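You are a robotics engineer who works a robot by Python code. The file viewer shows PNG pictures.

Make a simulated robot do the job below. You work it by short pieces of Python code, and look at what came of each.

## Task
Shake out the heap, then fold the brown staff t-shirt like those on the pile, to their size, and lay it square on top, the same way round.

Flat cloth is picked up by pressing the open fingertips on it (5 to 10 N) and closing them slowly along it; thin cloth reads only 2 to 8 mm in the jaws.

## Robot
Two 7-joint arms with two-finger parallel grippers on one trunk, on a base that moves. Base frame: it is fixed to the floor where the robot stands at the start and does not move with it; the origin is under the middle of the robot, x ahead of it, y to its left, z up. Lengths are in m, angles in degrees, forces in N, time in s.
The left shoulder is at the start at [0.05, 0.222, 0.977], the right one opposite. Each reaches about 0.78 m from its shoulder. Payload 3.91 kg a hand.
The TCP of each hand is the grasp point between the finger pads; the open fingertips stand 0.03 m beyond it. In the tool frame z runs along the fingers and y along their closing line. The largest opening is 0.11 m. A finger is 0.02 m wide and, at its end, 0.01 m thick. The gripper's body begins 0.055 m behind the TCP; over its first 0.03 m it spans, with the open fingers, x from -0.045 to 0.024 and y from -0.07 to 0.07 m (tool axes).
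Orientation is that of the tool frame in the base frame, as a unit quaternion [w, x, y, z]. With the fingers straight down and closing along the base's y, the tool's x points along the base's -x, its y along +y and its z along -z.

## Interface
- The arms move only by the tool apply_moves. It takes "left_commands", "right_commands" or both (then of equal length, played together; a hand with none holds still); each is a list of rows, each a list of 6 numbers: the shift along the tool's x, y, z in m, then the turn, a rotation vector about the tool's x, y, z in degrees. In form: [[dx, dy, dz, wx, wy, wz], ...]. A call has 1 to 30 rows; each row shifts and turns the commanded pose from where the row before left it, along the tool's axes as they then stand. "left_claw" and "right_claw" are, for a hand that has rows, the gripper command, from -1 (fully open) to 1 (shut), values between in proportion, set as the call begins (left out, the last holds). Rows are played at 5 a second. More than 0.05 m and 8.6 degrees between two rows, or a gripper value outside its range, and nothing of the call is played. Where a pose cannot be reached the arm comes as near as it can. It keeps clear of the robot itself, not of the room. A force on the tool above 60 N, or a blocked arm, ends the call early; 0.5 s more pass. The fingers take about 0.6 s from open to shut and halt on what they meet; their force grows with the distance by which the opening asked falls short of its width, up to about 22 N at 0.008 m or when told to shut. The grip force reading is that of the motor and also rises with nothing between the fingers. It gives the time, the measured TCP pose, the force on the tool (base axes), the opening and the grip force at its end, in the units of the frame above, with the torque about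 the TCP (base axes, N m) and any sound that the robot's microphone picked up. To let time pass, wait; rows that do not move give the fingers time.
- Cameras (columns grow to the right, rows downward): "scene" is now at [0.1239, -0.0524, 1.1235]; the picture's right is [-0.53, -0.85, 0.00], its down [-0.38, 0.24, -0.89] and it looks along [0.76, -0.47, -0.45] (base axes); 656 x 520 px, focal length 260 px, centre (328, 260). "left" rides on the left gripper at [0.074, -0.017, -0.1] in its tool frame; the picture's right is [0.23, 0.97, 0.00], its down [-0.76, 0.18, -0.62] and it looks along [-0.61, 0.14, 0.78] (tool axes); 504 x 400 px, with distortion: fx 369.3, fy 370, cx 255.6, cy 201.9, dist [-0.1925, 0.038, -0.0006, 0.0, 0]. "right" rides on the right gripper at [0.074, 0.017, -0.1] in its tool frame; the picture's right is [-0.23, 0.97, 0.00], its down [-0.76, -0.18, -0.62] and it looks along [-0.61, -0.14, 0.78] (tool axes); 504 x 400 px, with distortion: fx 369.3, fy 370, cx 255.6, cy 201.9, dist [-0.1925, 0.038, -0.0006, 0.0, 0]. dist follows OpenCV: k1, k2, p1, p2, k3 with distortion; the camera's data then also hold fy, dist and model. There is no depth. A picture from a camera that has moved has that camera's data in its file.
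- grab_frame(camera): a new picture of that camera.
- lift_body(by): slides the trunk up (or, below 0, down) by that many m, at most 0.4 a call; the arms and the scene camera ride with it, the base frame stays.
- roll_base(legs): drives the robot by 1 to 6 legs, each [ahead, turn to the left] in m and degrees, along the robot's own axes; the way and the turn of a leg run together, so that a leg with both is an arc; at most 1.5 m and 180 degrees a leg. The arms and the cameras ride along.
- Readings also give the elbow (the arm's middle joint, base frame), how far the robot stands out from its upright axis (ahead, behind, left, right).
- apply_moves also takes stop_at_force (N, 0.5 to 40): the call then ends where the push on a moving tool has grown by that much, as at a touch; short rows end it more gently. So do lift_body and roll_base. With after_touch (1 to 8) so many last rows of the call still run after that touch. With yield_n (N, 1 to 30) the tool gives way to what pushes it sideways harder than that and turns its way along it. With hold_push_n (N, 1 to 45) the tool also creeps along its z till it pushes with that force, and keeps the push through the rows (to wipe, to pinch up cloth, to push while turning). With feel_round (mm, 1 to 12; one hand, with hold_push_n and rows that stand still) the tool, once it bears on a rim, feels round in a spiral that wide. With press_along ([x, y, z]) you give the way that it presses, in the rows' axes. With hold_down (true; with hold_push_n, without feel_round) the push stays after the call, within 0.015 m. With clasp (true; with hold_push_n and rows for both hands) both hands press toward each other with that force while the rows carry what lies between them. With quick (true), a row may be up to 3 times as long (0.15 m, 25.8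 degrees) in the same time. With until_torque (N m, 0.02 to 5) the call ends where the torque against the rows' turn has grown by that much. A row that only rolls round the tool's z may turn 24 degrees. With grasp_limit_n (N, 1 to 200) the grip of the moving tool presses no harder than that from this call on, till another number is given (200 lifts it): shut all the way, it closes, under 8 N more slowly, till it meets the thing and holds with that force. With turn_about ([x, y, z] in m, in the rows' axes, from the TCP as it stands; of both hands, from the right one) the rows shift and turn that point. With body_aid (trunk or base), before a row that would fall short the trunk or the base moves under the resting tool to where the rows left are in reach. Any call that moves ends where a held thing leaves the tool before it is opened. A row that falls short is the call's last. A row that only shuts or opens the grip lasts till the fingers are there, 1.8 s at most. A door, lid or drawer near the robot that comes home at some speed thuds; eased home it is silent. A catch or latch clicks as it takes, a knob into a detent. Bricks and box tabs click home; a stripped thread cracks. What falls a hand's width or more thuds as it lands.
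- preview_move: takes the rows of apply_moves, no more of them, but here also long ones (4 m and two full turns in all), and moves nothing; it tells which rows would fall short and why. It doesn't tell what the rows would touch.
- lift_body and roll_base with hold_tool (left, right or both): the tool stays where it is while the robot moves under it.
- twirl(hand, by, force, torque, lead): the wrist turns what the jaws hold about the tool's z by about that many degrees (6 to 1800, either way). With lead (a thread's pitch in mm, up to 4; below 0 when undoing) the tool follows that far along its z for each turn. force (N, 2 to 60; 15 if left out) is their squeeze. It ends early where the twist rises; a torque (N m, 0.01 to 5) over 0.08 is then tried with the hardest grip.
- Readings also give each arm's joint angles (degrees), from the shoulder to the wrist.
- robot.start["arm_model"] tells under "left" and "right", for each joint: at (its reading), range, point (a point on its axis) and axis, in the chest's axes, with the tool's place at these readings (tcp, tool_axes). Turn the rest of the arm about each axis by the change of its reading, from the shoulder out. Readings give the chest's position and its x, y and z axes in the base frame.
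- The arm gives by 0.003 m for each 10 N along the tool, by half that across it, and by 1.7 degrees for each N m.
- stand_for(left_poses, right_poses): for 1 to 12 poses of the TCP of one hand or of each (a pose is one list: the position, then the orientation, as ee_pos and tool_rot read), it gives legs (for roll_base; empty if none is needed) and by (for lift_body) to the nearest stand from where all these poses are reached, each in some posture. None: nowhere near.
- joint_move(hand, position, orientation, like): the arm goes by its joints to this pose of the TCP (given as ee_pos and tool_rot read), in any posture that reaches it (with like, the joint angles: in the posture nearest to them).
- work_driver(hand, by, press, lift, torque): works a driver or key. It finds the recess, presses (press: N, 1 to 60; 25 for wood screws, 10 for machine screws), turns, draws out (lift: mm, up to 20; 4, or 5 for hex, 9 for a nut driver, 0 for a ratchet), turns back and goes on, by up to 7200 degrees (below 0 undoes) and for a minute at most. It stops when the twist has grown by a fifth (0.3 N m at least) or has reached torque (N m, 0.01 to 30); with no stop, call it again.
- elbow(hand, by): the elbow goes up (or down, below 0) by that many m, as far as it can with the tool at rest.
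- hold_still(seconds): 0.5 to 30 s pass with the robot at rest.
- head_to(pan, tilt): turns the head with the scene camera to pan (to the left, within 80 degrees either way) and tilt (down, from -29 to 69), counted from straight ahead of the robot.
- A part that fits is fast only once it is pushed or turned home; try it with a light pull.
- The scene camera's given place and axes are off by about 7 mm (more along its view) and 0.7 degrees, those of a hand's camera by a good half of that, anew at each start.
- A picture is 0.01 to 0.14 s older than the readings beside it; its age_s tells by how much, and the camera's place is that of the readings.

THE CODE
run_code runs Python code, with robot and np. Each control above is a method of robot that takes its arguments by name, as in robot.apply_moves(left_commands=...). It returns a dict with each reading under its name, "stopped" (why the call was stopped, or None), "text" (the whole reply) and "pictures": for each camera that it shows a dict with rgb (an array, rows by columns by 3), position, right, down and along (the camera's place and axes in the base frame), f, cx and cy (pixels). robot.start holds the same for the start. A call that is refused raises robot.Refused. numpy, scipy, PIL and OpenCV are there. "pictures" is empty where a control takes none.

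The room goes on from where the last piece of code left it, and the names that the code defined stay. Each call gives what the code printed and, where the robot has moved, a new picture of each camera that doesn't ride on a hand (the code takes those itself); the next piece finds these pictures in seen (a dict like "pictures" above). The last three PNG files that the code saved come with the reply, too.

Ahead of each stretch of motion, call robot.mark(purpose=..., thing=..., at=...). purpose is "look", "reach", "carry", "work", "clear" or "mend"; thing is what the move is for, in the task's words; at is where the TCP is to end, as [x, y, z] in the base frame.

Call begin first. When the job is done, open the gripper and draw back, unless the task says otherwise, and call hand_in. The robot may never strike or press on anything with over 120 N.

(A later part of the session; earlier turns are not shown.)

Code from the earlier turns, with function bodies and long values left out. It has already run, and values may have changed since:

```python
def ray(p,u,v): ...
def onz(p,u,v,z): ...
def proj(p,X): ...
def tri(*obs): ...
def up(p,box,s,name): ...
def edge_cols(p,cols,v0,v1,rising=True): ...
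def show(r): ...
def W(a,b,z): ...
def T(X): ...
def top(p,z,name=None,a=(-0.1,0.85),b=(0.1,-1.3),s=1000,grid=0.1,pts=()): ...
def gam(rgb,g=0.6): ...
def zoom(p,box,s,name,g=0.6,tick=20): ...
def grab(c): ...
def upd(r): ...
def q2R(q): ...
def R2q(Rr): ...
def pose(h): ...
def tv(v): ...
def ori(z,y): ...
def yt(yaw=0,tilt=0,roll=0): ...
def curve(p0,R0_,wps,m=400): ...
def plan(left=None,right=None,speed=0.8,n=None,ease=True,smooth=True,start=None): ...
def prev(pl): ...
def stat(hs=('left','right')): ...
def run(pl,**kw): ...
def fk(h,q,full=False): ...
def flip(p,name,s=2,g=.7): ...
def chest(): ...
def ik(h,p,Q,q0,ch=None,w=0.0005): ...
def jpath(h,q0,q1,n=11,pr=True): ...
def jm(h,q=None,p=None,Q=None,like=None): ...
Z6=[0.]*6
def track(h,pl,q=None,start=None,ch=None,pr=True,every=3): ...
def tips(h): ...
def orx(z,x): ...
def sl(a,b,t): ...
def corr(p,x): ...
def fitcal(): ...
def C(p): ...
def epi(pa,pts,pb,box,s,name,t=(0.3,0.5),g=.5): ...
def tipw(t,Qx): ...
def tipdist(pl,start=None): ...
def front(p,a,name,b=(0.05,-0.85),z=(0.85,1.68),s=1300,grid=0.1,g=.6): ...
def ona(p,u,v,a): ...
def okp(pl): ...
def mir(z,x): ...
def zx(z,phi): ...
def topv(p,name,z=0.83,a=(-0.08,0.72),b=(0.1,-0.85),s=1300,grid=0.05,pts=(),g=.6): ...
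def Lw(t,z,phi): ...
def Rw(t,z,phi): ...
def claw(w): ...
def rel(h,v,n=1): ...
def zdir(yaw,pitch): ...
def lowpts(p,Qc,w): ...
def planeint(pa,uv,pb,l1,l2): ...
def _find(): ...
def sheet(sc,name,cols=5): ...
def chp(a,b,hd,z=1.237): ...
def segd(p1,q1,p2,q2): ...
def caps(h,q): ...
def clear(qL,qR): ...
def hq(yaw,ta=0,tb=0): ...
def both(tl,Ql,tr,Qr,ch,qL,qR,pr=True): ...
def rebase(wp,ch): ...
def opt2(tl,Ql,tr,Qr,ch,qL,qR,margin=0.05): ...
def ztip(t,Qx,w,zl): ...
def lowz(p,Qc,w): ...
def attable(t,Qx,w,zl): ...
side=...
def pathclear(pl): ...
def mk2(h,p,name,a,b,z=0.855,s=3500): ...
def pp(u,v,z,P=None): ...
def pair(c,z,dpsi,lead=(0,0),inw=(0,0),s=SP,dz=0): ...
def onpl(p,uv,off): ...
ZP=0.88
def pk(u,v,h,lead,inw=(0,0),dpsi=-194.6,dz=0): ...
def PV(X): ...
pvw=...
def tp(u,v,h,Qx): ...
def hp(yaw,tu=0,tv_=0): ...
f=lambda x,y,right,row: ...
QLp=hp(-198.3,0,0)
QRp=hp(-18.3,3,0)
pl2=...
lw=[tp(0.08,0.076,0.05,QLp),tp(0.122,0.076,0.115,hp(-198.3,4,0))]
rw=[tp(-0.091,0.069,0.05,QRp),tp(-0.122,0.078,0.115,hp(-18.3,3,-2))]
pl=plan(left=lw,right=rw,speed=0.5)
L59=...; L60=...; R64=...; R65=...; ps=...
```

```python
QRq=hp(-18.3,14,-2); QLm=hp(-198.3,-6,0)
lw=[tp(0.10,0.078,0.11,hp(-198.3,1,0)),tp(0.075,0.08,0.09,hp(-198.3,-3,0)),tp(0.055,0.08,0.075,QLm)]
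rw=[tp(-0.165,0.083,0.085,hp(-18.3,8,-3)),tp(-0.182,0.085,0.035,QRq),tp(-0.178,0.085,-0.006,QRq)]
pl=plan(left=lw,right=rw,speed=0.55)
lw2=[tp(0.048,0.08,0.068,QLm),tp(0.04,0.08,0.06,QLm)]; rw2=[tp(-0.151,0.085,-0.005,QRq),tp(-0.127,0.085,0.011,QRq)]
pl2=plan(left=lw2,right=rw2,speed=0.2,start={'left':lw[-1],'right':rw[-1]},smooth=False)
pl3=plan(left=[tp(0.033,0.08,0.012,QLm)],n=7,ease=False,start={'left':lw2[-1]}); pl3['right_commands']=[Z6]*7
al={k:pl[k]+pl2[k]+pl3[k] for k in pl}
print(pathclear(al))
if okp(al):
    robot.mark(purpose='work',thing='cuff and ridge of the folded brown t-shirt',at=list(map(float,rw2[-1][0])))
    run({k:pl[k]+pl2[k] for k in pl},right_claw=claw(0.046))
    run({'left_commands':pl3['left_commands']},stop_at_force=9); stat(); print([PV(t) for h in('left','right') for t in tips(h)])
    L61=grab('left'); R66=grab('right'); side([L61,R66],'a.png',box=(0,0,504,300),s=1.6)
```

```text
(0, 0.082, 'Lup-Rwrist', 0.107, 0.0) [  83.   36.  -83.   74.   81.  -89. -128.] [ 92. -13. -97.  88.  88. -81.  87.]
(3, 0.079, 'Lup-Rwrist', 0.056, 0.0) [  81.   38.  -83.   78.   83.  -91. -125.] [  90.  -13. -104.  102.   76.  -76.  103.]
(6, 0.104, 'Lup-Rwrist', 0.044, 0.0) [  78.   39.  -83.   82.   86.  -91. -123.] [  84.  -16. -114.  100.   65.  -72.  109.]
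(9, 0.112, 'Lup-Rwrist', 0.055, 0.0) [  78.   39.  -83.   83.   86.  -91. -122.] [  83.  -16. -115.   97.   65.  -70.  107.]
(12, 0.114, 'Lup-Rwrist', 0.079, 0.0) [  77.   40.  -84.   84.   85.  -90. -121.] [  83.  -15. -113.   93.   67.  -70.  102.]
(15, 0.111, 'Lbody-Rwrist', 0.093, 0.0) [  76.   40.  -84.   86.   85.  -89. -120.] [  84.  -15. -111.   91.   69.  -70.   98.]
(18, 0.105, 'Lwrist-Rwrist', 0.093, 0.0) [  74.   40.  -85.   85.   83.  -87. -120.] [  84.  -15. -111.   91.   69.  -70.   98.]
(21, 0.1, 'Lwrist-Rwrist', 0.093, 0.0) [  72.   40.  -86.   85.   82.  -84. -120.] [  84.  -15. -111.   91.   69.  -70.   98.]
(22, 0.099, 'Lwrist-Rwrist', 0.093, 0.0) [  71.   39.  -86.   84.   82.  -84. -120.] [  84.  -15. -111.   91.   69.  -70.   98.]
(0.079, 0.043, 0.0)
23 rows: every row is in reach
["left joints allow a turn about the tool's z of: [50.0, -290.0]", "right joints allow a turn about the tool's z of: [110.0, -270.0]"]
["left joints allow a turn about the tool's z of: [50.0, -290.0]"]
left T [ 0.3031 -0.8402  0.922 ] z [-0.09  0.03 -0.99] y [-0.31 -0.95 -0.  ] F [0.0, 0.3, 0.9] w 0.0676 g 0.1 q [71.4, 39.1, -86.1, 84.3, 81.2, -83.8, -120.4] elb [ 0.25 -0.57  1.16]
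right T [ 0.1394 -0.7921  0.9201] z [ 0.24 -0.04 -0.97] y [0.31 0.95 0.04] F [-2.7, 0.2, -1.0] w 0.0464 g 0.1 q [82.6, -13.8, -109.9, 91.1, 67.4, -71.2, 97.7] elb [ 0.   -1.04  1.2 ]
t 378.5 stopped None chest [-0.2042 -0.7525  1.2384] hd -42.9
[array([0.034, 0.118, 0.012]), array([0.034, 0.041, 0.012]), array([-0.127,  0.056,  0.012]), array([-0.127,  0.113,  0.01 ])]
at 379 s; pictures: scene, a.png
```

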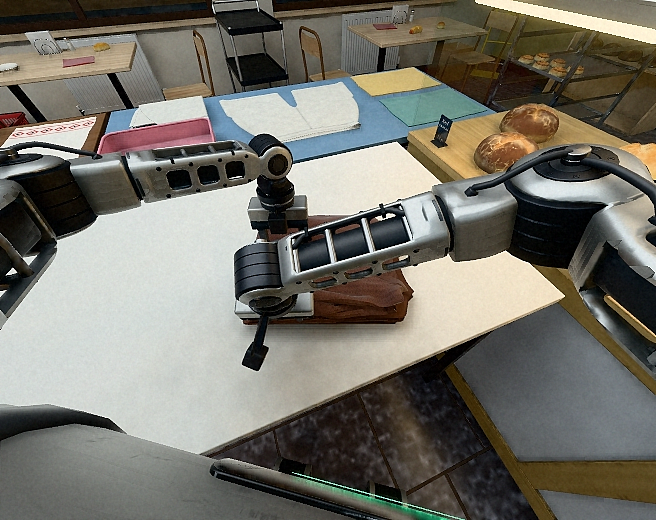

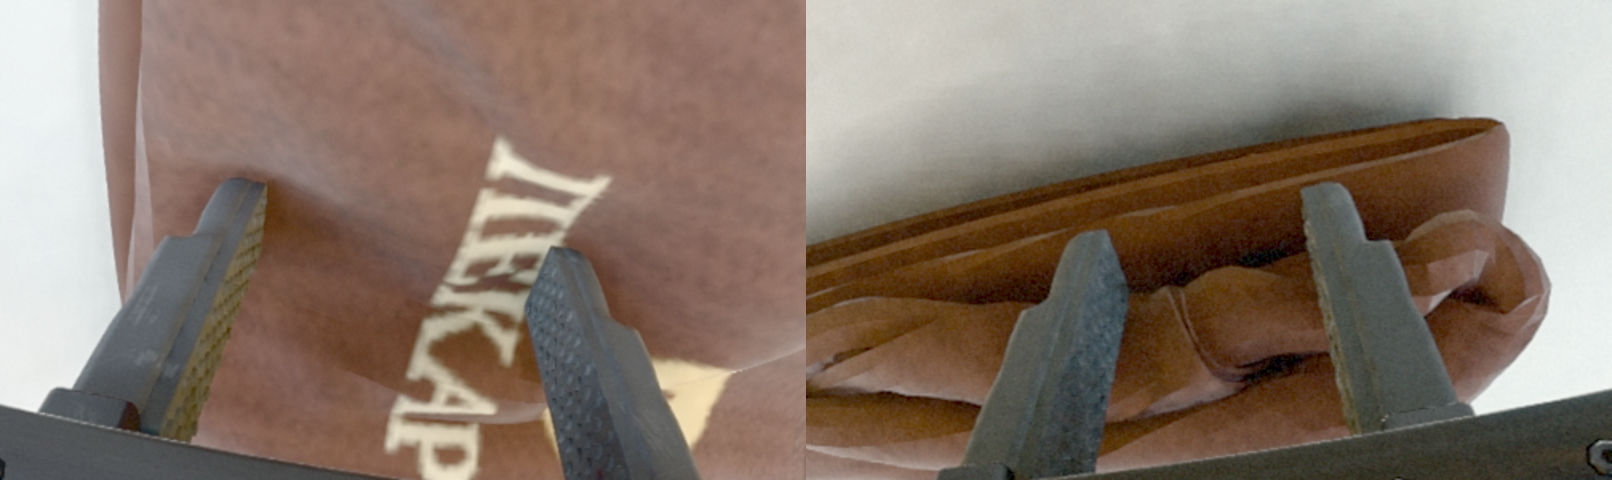

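```python
pR0=pose('right')
lw=[tp(0.037,0.08,0.055,QLm),tp(0.07,0.08,0.095,hp(-198.3,-2,0)),tp(0.11,0.085,0.125,hp(-198.3,3,0)),tp(0.14,0.09,0.15,hp(-198.3,6,0))]
rw=[(pR0[0]+np.array([0,0,0.0005]),pR0[1]),tp(-0.155,0.085,0.018,QRq),tp(-0.16,0.10,0.08,hp(-18.3,8,-2)),tp(-0.15,0.15,0.15,hp(-18.3,3,-2))]
pl=plan(left=lw,right=rw,speed=0.5)
print(pathclear(pl))
if okp(pl):
    robot.mark(purpose='clear',thing='folded brown t-shirt',at=list(map(float,rw[-1][0])))
    n=len(pl['left_commands']); k=n-4
    run({h:v[:k] for h,v in pl.items()}); L62=grab('left'); R67=grab('right')
    run({h:v[k:] for h,v in pl.items()}); stat()
    L63=grab('left'); R68=grab('right'); side([L62,R67,L63,R68],'a.png',box=(0,0,504,300),s=1.6)
    S68=grab('scene'); ps=C(S68); zoom(S68,(225,170,425,350),5.5,'b.png',g=0.45,tick=10)
```

```text
(0, 0.099, 'Lwrist-Rwrist', 0.094, 0.0) [  72.   40.  -86.   85.   82.  -85. -120.] [  83.  -14. -110.   91.   67.  -71.   98.]
(3, 0.108, 'Lup-Rwrist', 0.078, 0.0) [  78.   40.  -83.   85.   84.  -90. -121.] [  83.  -14. -110.   95.   67.  -73.  101.]
(6, 0.092, 'Lup-Rwrist', 0.069, 0.0) [  83.   36.  -82.   77.   82.  -91. -125.] [  88.  -10. -102.  100.   76.  -78.   98.]
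(9, 0.115, 'Lup-Rwrist', 0.075, 0.0) [  86.   33.  -82.   71.   81.  -91. -129.] [ 93.  -2. -94. 104.  87. -84.  92.]
(11, 0.127, 'Lup-Rcam', 0.081, 0.0) [  87.   33.  -82.   69.   81.  -91. -129.] [ 94.   1. -91. 104.  91. -86.  89.]
(0.092, 0.067, 0.0)
12 rows: every row is in reach
["left joints allow a turn about the tool's z of: [40.0, -300.0]", "right joints allow a turn about the tool's z of: [90.0, -270.0]"]
["left joints allow a turn about the tool's z of: [40.0, -300.0]", "right joints allow a turn about the tool's z of: [80.0, -260.0]"]
left T [ 0.3959 -0.8808  1.0587] z [ 0.09 -0.03 -1.  ] y [-0.31 -0.95  0.  ] F [-0.9, -0.3, 0.2] w 0.0676 g 0.1 q [87.2, 32.5, -82.9, 68.8, 81.5, -90.6, -129.6] elb [ 0.26 -0.61  1.23]
right T [ 0.1015 -0.8486  1.0599] z [ 0.07  0.02 -1.  ] y [0.31 0.95 0.04] F [-0.9, 0.7, -1.1] w 0.0464 g 0.0 q [95.3, 1.3, -92.1, 104.8, 91.4, -84.6, 88.9] elb [-0.03 -1.12  1.26]
t 386.7 stopped None chest [-0.2042 -0.7527  1.2374] hd -42.9
at 387 s; pictures: scene, a.png, b.png
```

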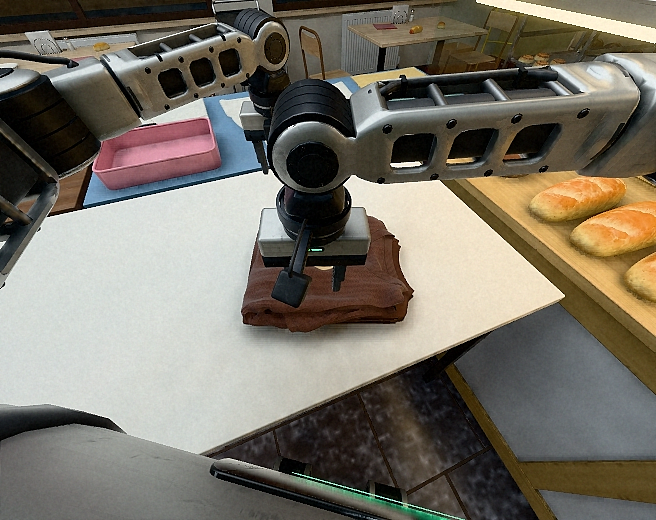

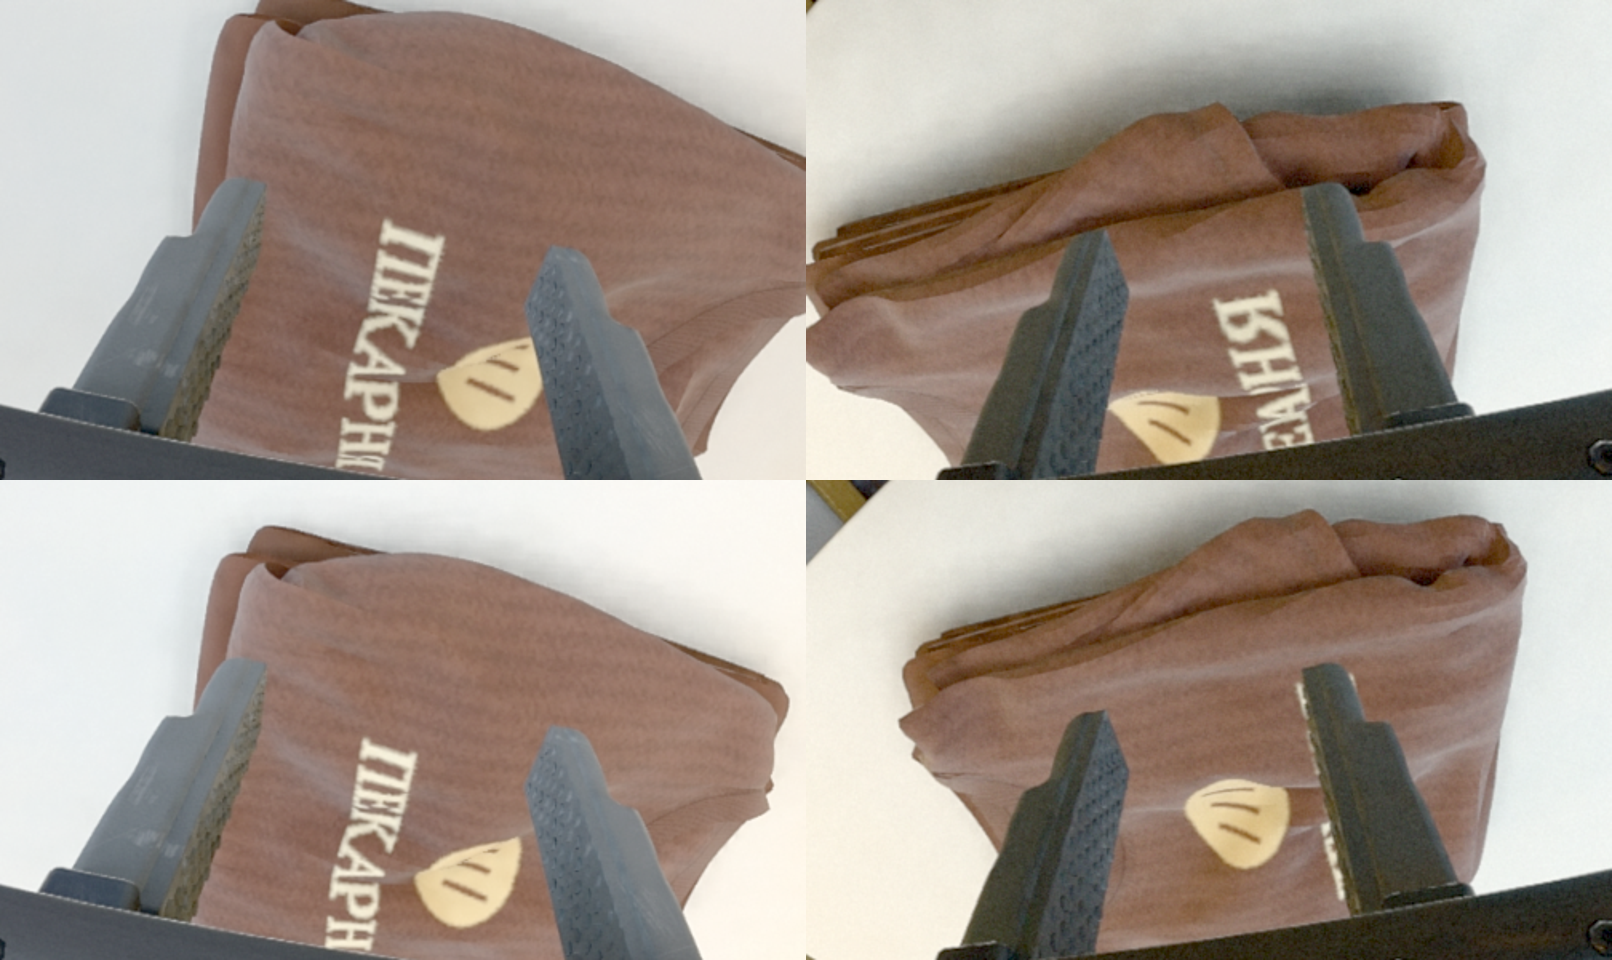

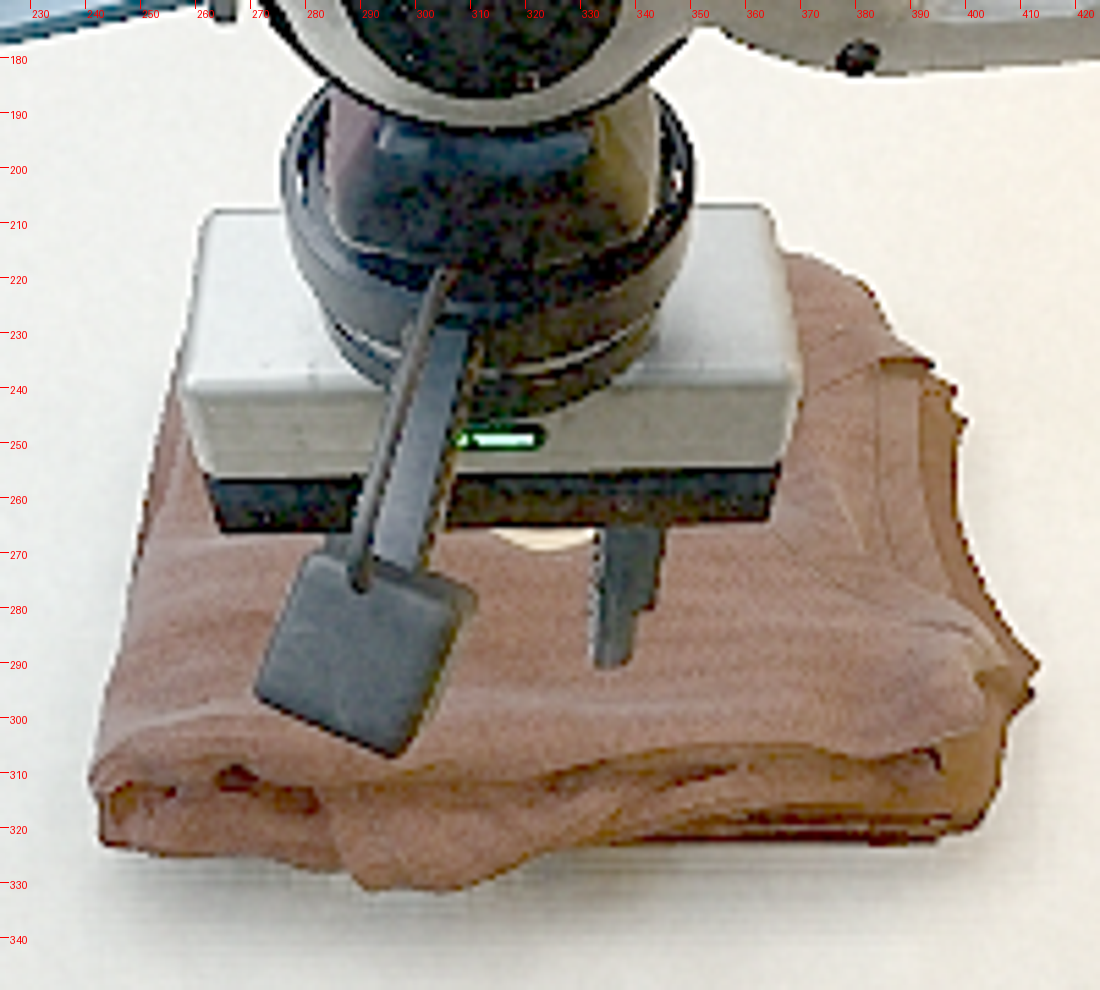

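```python
for nm,obs in (('P collar',((L63,*f(417,753,0,1)),(L62,*f(445,237,0,0)))),('P fold',((L63,*f(365,739,0,1)),(L62,*f(385,220,0,0)))),('logo stripe',((L63,*f(460,900,0,1)),(R68,*f(1256,812,1,1)))),('cuff',((R68,*f(1311,510,1,1)),(ps,291,331),(R67,*f(1215,102,1,0)))),('cuff/top',((R68,*f(1362,574,1,1)),(R67,*f(1285,188,1,0))))):
    X,e=tri(*obs); print(nm,PV(X),np.round(e,4))
for nm,p_,uv in (('far edge',L63,f(420,553,0,1)),('fe2',L63,f(520,578,0,1)),('fe3',L63,f(650,635,0,1)),('near bottom',R68,f(1460,516,1,1)),('nb1',R68,f(1360,521,1,1)),('nb2',R68,f(1250,520,1,1)),('nb3',R68,f(1170,565,1,1)),('near top',R68,f(1280,590,1,1))):
    print(nm,[PV(onz(p_,*uv,ZP+h))[:2].tolist() for h in(-0.005,0.01,0.025)])
zoom(R67,(100,40,440,200),4,'a.png',g=0.45)
```

```text
P collar [0.074 0.111 0.039] [0. 0.]
P fold [0.072 0.085 0.031] [0.0005 0.0005]
logo stripe [-0.012  0.154  0.038] [0.0026 0.0026]
cuff [-0.156  0.098  0.007] [0.0015 0.0003 0.0013]
cuff/top [-0.128  0.081  0.029] [0.0007 0.0007]
far edge [[0.157, 0.094], [0.159, 0.093], [0.161, 0.092]]
fe2 [[0.157, 0.144], [0.159, 0.14], [0.161, 0.137]]
fe3 [[0.147, 0.22], [0.149, 0.213], [0.152, 0.205]]
near bottom [[-0.135, 0.023], [-0.14, 0.029], [-0.145, 0.035]]
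nb1 [[-0.141, 0.073], [-0.146, 0.076], [-0.151, 0.08]]
nb2 [[-0.153, 0.124], [-0.157, 0.124], [-0.161, 0.125]]
nb3 [[-0.14, 0.165], [-0.145, 0.164], [-0.15, 0.162]]
near top [[-0.115, 0.116], [-0.121, 0.117], [-0.128, 0.118]]
at 387 s; pictures: a.png
```

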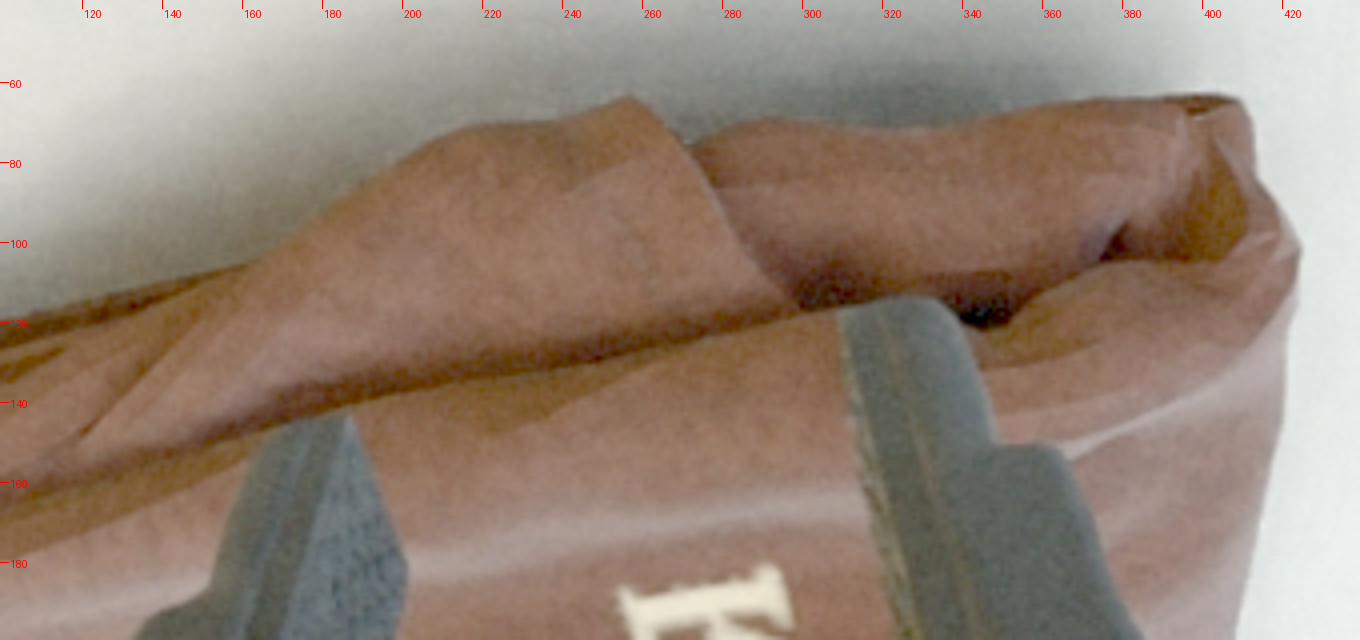

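```python
p=grab('scene')
stat()
pvw(p,'pv_now.png',0.02)
from PIL import Image
Image.fromarray(p['rgb']).resize((1312,1040),Image.LANCZOS).save('scene_now.png')
import inspect
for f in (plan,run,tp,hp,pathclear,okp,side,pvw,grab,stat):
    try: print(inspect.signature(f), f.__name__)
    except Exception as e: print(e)
```

```text
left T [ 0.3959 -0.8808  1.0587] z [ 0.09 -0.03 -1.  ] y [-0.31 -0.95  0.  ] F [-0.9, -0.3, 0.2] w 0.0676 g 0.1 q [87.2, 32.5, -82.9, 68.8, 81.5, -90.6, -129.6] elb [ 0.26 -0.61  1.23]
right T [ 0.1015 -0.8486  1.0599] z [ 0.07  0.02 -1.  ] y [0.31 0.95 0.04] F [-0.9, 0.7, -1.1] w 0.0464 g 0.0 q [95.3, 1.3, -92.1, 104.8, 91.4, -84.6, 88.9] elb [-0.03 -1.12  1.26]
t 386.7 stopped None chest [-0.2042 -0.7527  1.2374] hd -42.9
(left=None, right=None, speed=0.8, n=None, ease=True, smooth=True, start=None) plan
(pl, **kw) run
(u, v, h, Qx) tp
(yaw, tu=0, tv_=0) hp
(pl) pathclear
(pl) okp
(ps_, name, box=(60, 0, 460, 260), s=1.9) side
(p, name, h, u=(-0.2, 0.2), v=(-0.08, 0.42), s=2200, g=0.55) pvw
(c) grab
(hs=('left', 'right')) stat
at 387 s; pictures: pv_now.png, scene_now.png
```

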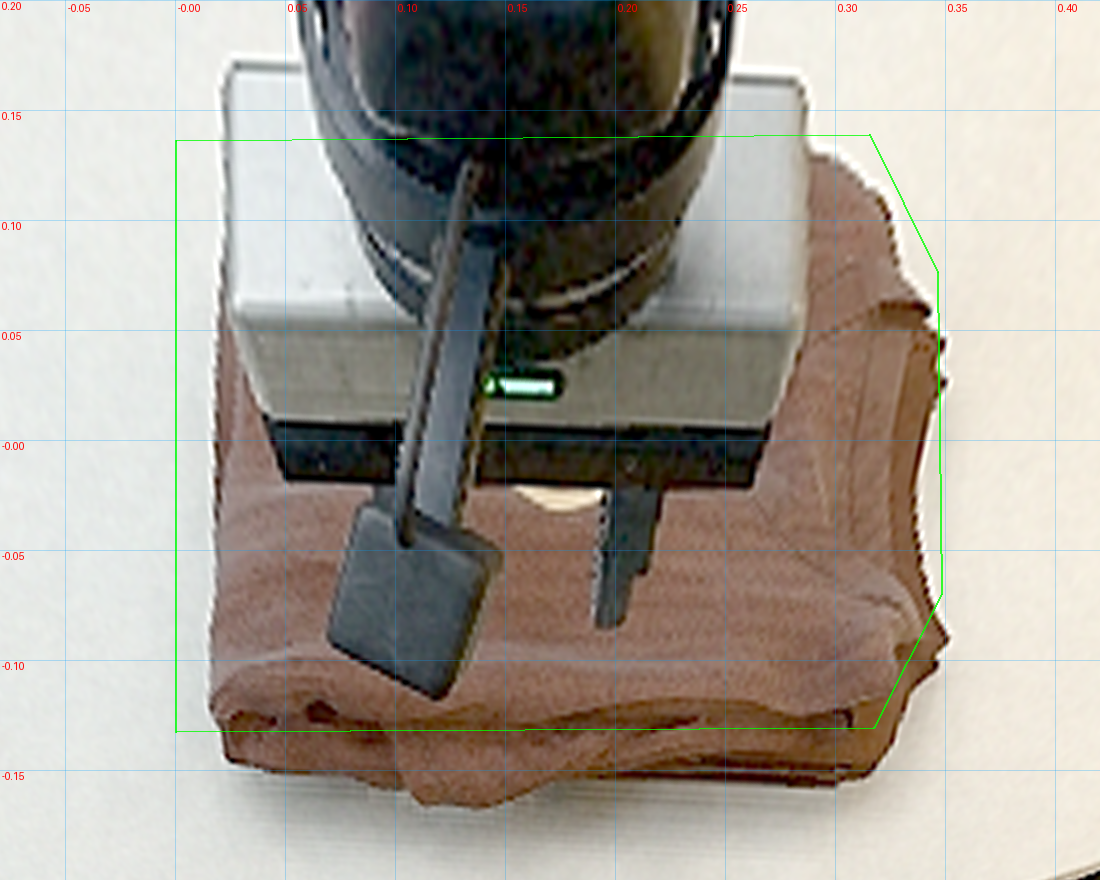

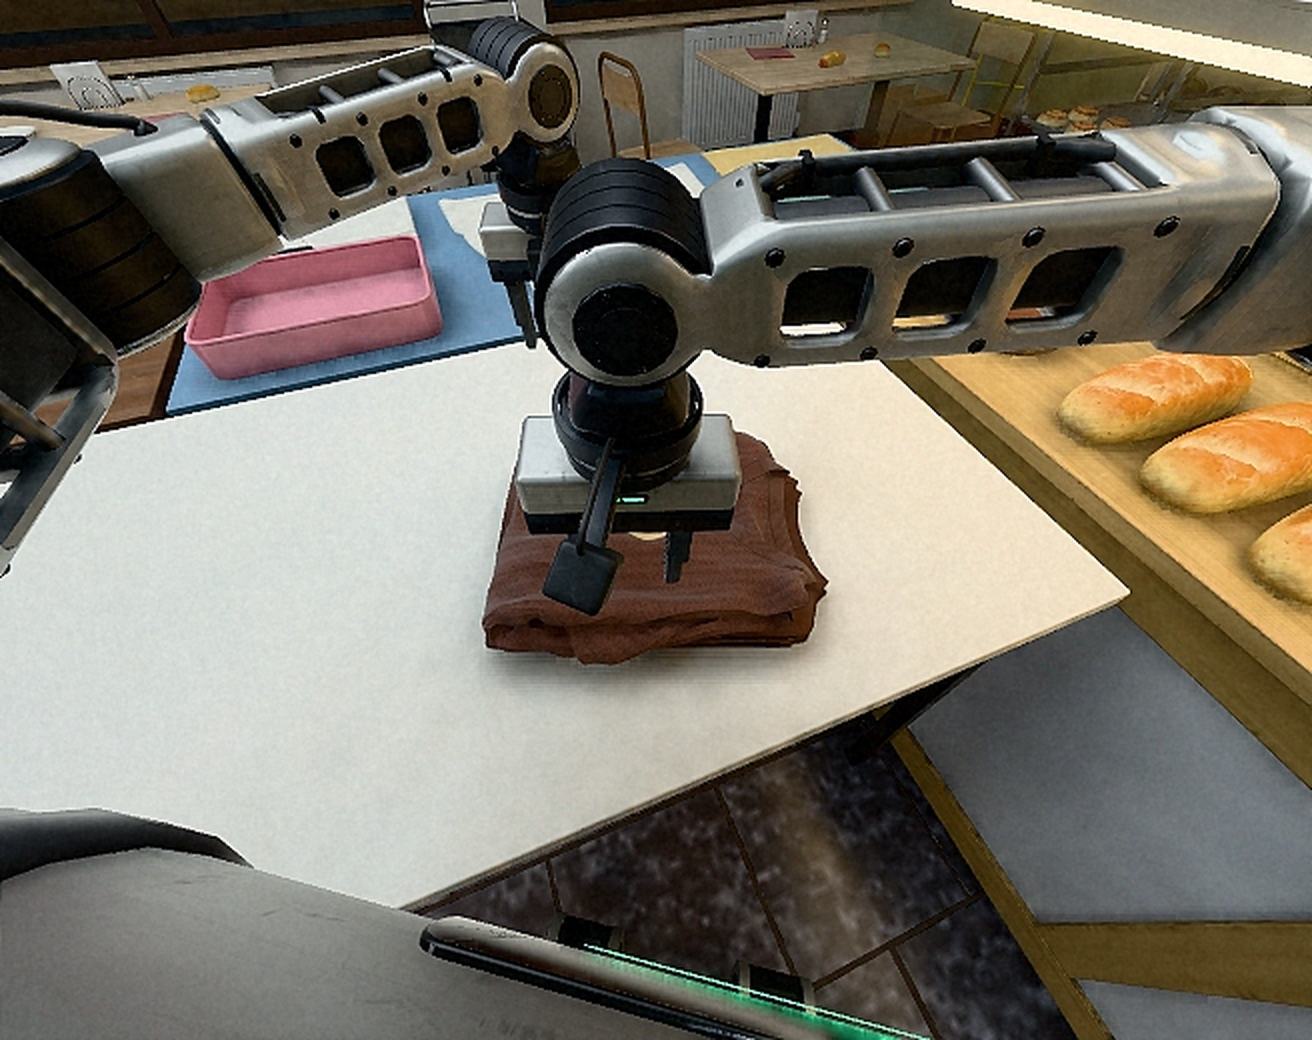

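```python
import dis
Qr=hp(-18.3,14,-2)
vv=0.108
a=tp(-0.182,vv,0.035,Qr); print(type(a),a)
wps=[tp(-0.180,vv+0.005,0.06,Qr),tp(-0.182,vv,0.03,Qr),tp(-0.18,vv,-0.006,Qr)]
pl=plan(right=wps,speed=0.7)
print(type(pl), pl.keys() if hasattr(pl,'keys') else len(pl))
try: print(okp(pl))
except Exception as e: print('okp',e)
pr=grab('right'); plf=grab('left')
side([plf,pr],'hands.png',box=(0,0,504,400),s=1.5)
```

```text
<class 'tuple'> (array([ 0.506 , -0.5438,  0.9441]), Rotation.from_matrix(array([[-0.8523,  0.4701,  0.2293],
                            [ 0.4637,  0.882 , -0.0842],
                            [-0.2419,  0.0346, -0.9697]])))
<class 'dict'> dict_keys(['right_commands'])
7 rows: every row is in reach
True
at 387 s; pictures: scene, hands.png
```

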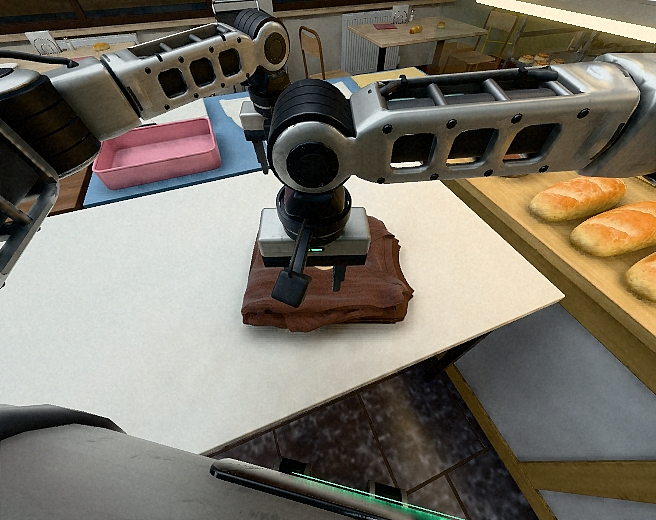

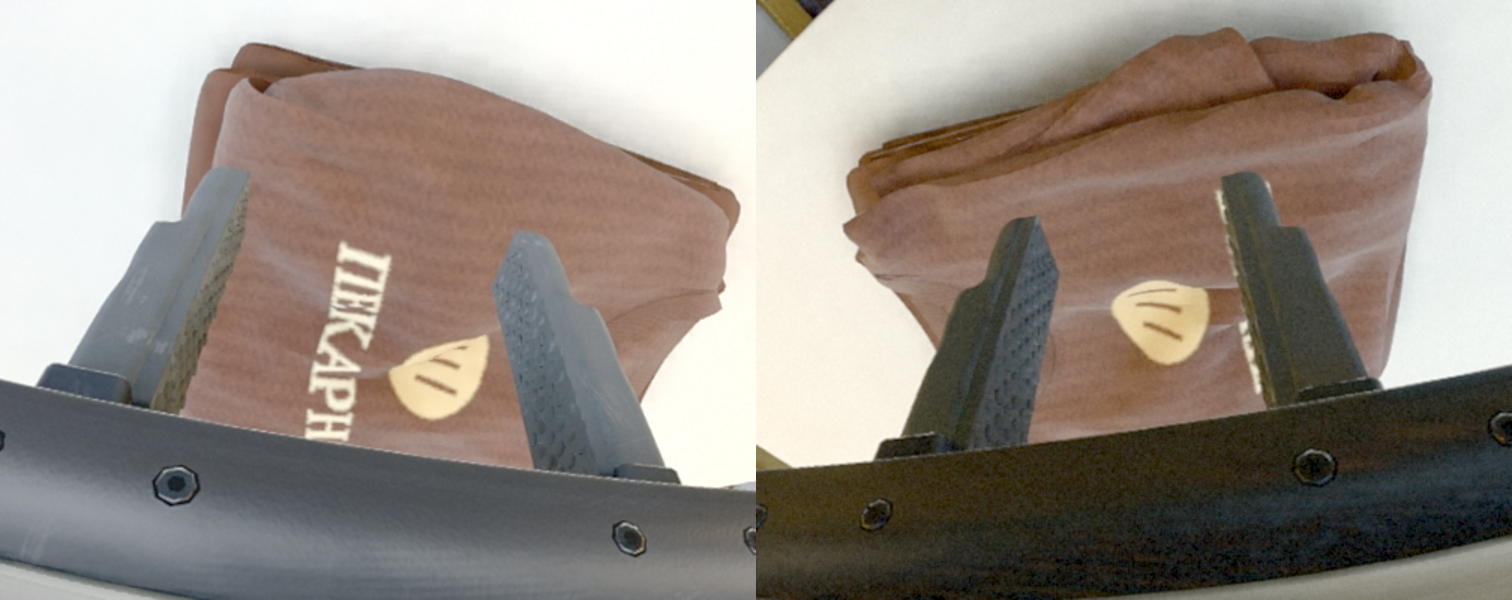

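```python
vv=0.107
robot.mark(purpose='work',thing='brown staff t-shirt (tuck the cuff in)',at=list(map(float,tp(-0.113,vv,0.012,Qr)[0])))
pl=plan(right=[tp(-0.178,vv+0.008,0.07,Qr),tp(-0.182,vv,0.03,Qr),tp(-0.18,vv,-0.005,Qr)],speed=0.7)
assert okp(pl)
r=run(pl,right_claw=claw(0.038))
stat(('right',))
pl=plan(right=[tp(-0.151,vv,-0.004,Qr),tp(-0.127,vv,0.011,Qr),tp(-0.113,vv,0.012,Qr)],speed=0.25)
assert okp(pl)
r=run(pl,stop_at_force=9)
stat(('right',))
pr=grab('right'); p=grab('scene')
side([pr],'hands.png',box=(0,0,504,400),s=2)
pvw(p,'pv_now.png',0.01)
```

```text
7 rows: every row is in reach
["right joints allow a turn about the tool's z of: [100.0, -290.0]"]
right T [ 0.0819 -0.7964  0.9039] z [ 0.24 -0.05 -0.97] y [0.31 0.95 0.03] F [-1.6, -0.8, 0.9] w 0.0384 g 0.0 q [82.3, -11.7, -114.2, 103.1, 62.3, -72.4, 109.1] elb [-0.   -1.05  1.19]
t 388.6 stopped None chest [-0.2042 -0.7525  1.2375] hd -42.9
8 rows: every row is in reach
["right joints allow a turn about the tool's z of: [110.0, -270.0]"]
right T [ 0.1455 -0.8186  0.9207] z [ 0.24 -0.04 -0.97] y [0.31 0.95 0.04] F [-2.0, 0.9, 0.7] w 0.0384 g 0.1 q [84.1, -10.1, -110.8, 92.4, 68.1, -69.2, 95.5] elb [-0.   -1.06  1.2 ]
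t 392.0 stopped None chest [-0.2042 -0.7524  1.2398] hd -42.9
at 392 s; pictures: scene, pv_now.png
```

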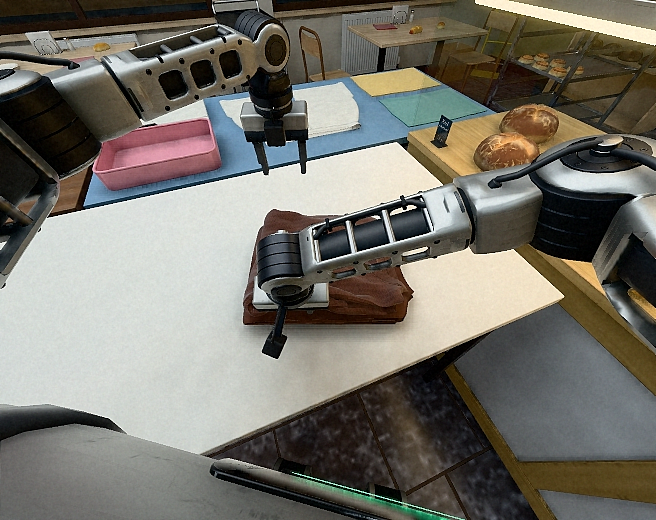

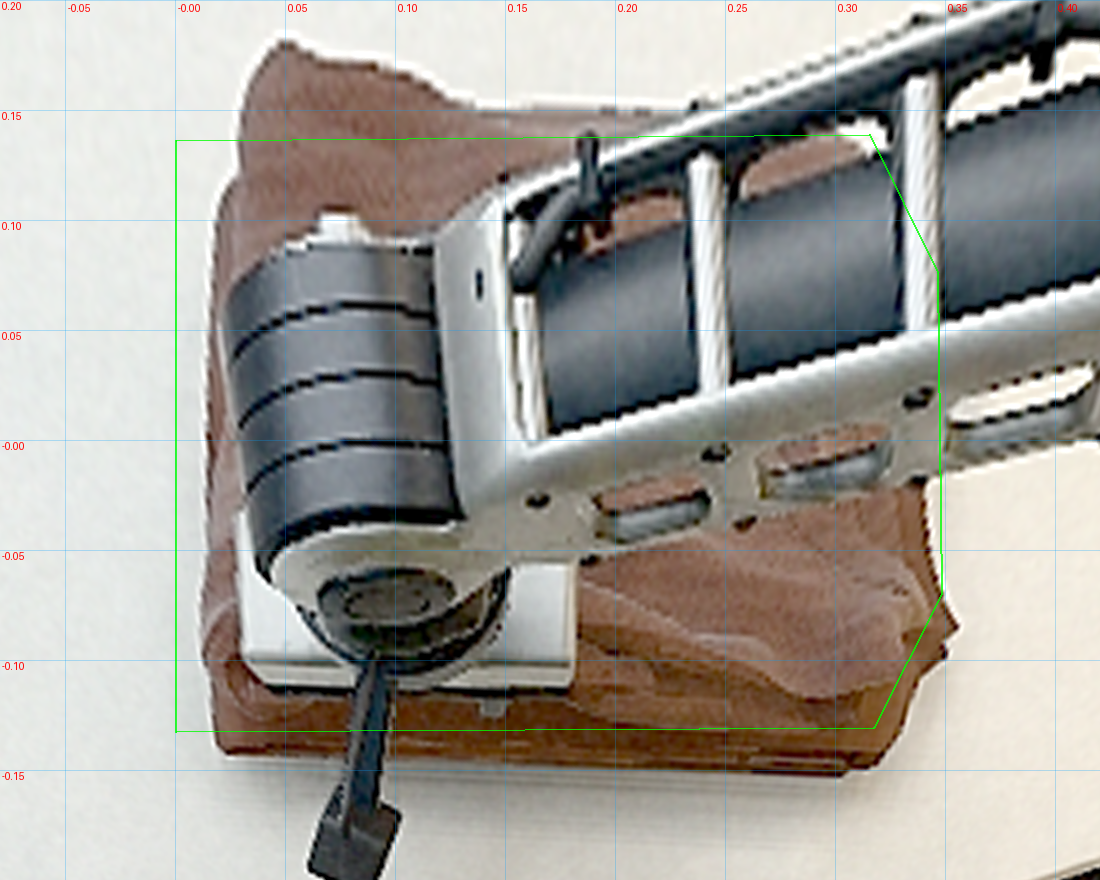

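```python
QL=hp(-198.3,4,0); QR2=hp(-18.3,4,0)
endR=tp(-0.12,0.44,0.19,QR2); endL=tp(0.12,-0.12,0.19,QL)
pl1=plan(right=[tp(-0.135,vv,0.012,Qr),tp(-0.158,vv,0.014,Qr),tp(-0.168,vv+0.003,0.05,Qr)],speed=0.35)
print(okp(pl1))
robot.mark(purpose='clear',thing='brown staff t-shirt',at=list(map(float,endR[0])))
r=run(pl1)
pl2=plan(left=[tp(0.135,0.02,0.17,QL),endL],right=[tp(-0.16,0.17,0.13,hp(-18.3,8,-1)),endR],speed=0.8)
ok=okp(pl2); print(ok, pathclear(pl2))
pr=grab('right'); p=grab('scene')
side([pr],'hands.png',box=(0,0,504,400),s=2)
stat()
```

```text
7 rows: every row is in reach
True
["right joints allow a turn about the tool's z of: [100.0, -280.0]"]
12 rows: every row is in reach
(0, 0.105, 'Lup-Rwrist', 0.047, 0.0) [  87.   34.  -83.   70.   82.  -91. -130.] [  90.   -8. -106.  108.   71.  -76.  105.]
(3, 0.163, 'Lup-Rcam', 0.061, 0.0) [  89.   44.  -82.   74.   84.  -94. -136.] [ 97.   6. -96. 114.  86. -82.  93.]
(6, 0.241, 'Lup-Rcam', 0.101, 0.0) [  90.   53.  -81.   77.   85.  -96. -142.] [100.  25. -93. 119.  92. -85.  80.]
(9, 0.324, 'Lup-Rup', 0.159, 0.0) [  90.   59.  -80.   78.   86.  -96. -147.] [101.  44. -93. 117.  95. -88.  58.]
(11, 0.324, 'Lup-Rup', 0.179, 0.0) [  90.   61.  -80.   78.   86.  -96. -149.] [101.  50. -93. 114.  96. -89.  49.]
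True (0.105, 0.047, 0.0)
left T [ 0.3957 -0.8809  1.059 ] z [ 0.09 -0.03 -1.  ] y [-0.31 -0.95  0.  ] F [0.2, -1.0, 0.2] w 0.0676 g 0.0 q [87.2, 32.5, -82.9, 68.9, 81.5, -90.5, -129.6] elb [ 0.26 -0.61  1.23]
right T [ 0.0923 -0.8039  0.9591] z [ 0.25 -0.04 -0.97] y [0.31 0.95 0.04] F [-1.8, -0.2, -1.4] w 0.0384 g 0.1 q [88.6, -9.1, -107.4, 106.8, 68.5, -75.5, 106.6] elb [-0.   -1.07  1.23]
t 394.1 stopped None chest [-0.2041 -0.7525  1.2379] hd -42.9
at 394 s; pictures: scene
```

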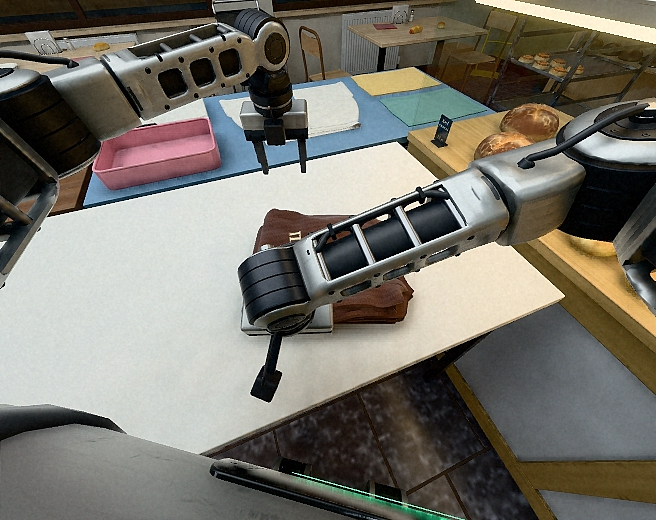

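```python
plf=grab('left'); pr=grab('right')
side([plf,pr],'hands2.png',box=(0,0,504,400),s=1.6)
```

```text
at 394 s; pictures: hands2.png
```

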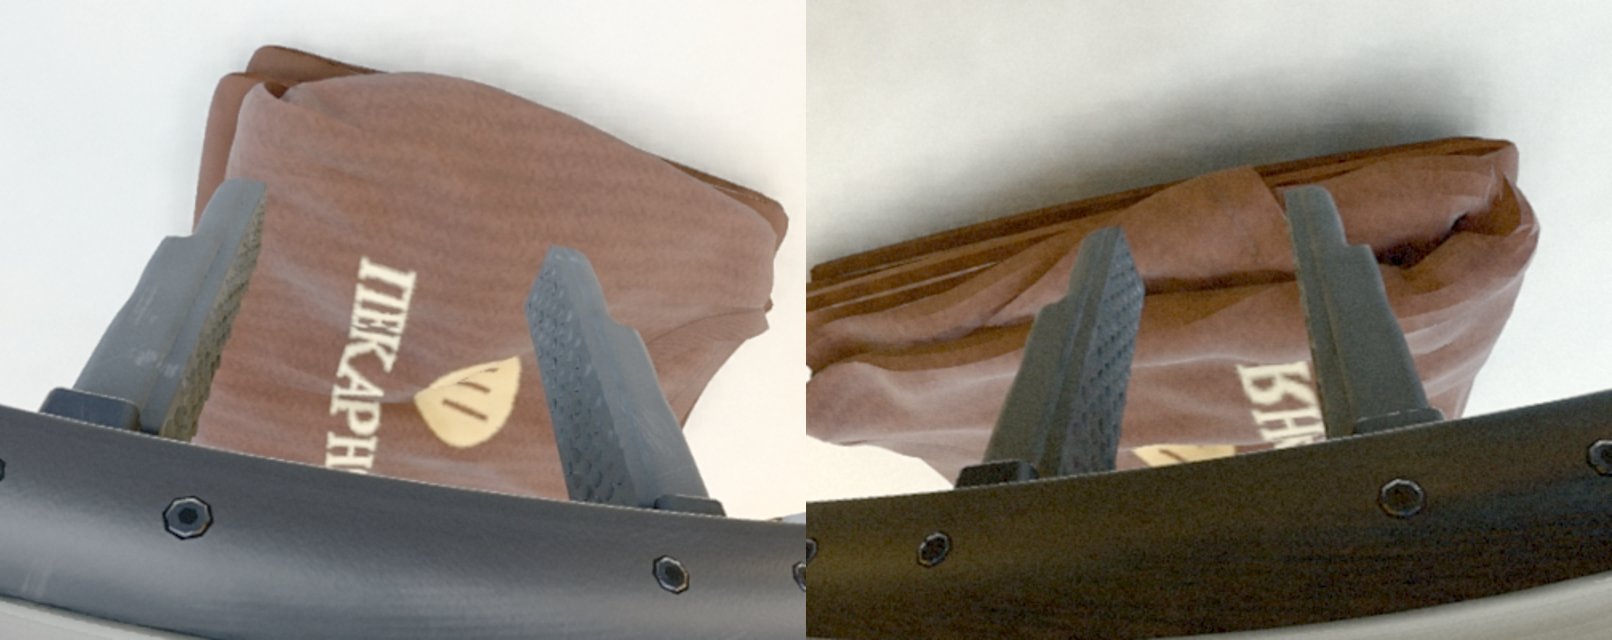

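```python
r=run(pl2,left_claw=-1,right_claw=-1)
stat()
p=grab('scene')
pvw(p,'pv_final.png',0.02)
Image.fromarray(p['rgb'][170:370,200:460]).resize((1300,1000),Image.LANCZOS).save('scene_final.png')
plf=grab('left'); pr=grab('right')
side([plf,pr],'hands2.png',box=(0,0,504,400),s=1.5)
```

```text
["left joints allow a turn about the tool's z of: [20.0, -320.0]", "right joints allow a turn about the tool's z of: [120.0, -220.0]"]
left T [ 0.443  -0.6764  1.1004] z [ 0.07 -0.02 -1.  ] y [-0.32 -0.95 -0.01] F [0.1, 0.0, 0.4] w 0.11 g 0.2 q [88.2, 60.9, -78.0, 78.1, 84.4, -96.4, -149.1] elb [ 0.23 -0.47  1.24]
right T [ 0.0401 -1.1321  1.1002] z [ 0.07 -0.02 -1.  ] y [0.32 0.95 0.  ] F [-0.9, 0.9, -0.8] w 0.1096 g 0.1 q [100.4, 50.5, -93.1, 113.9, 95.1, -89.1, 49.0] elb [-0.23 -1.26  1.28]
t 397.1 stopped None chest [-0.2041 -0.7524  1.2418] hd -42.9
at 397 s; pictures: scene, pv_final.png, scene_final.png, hands2.png
```

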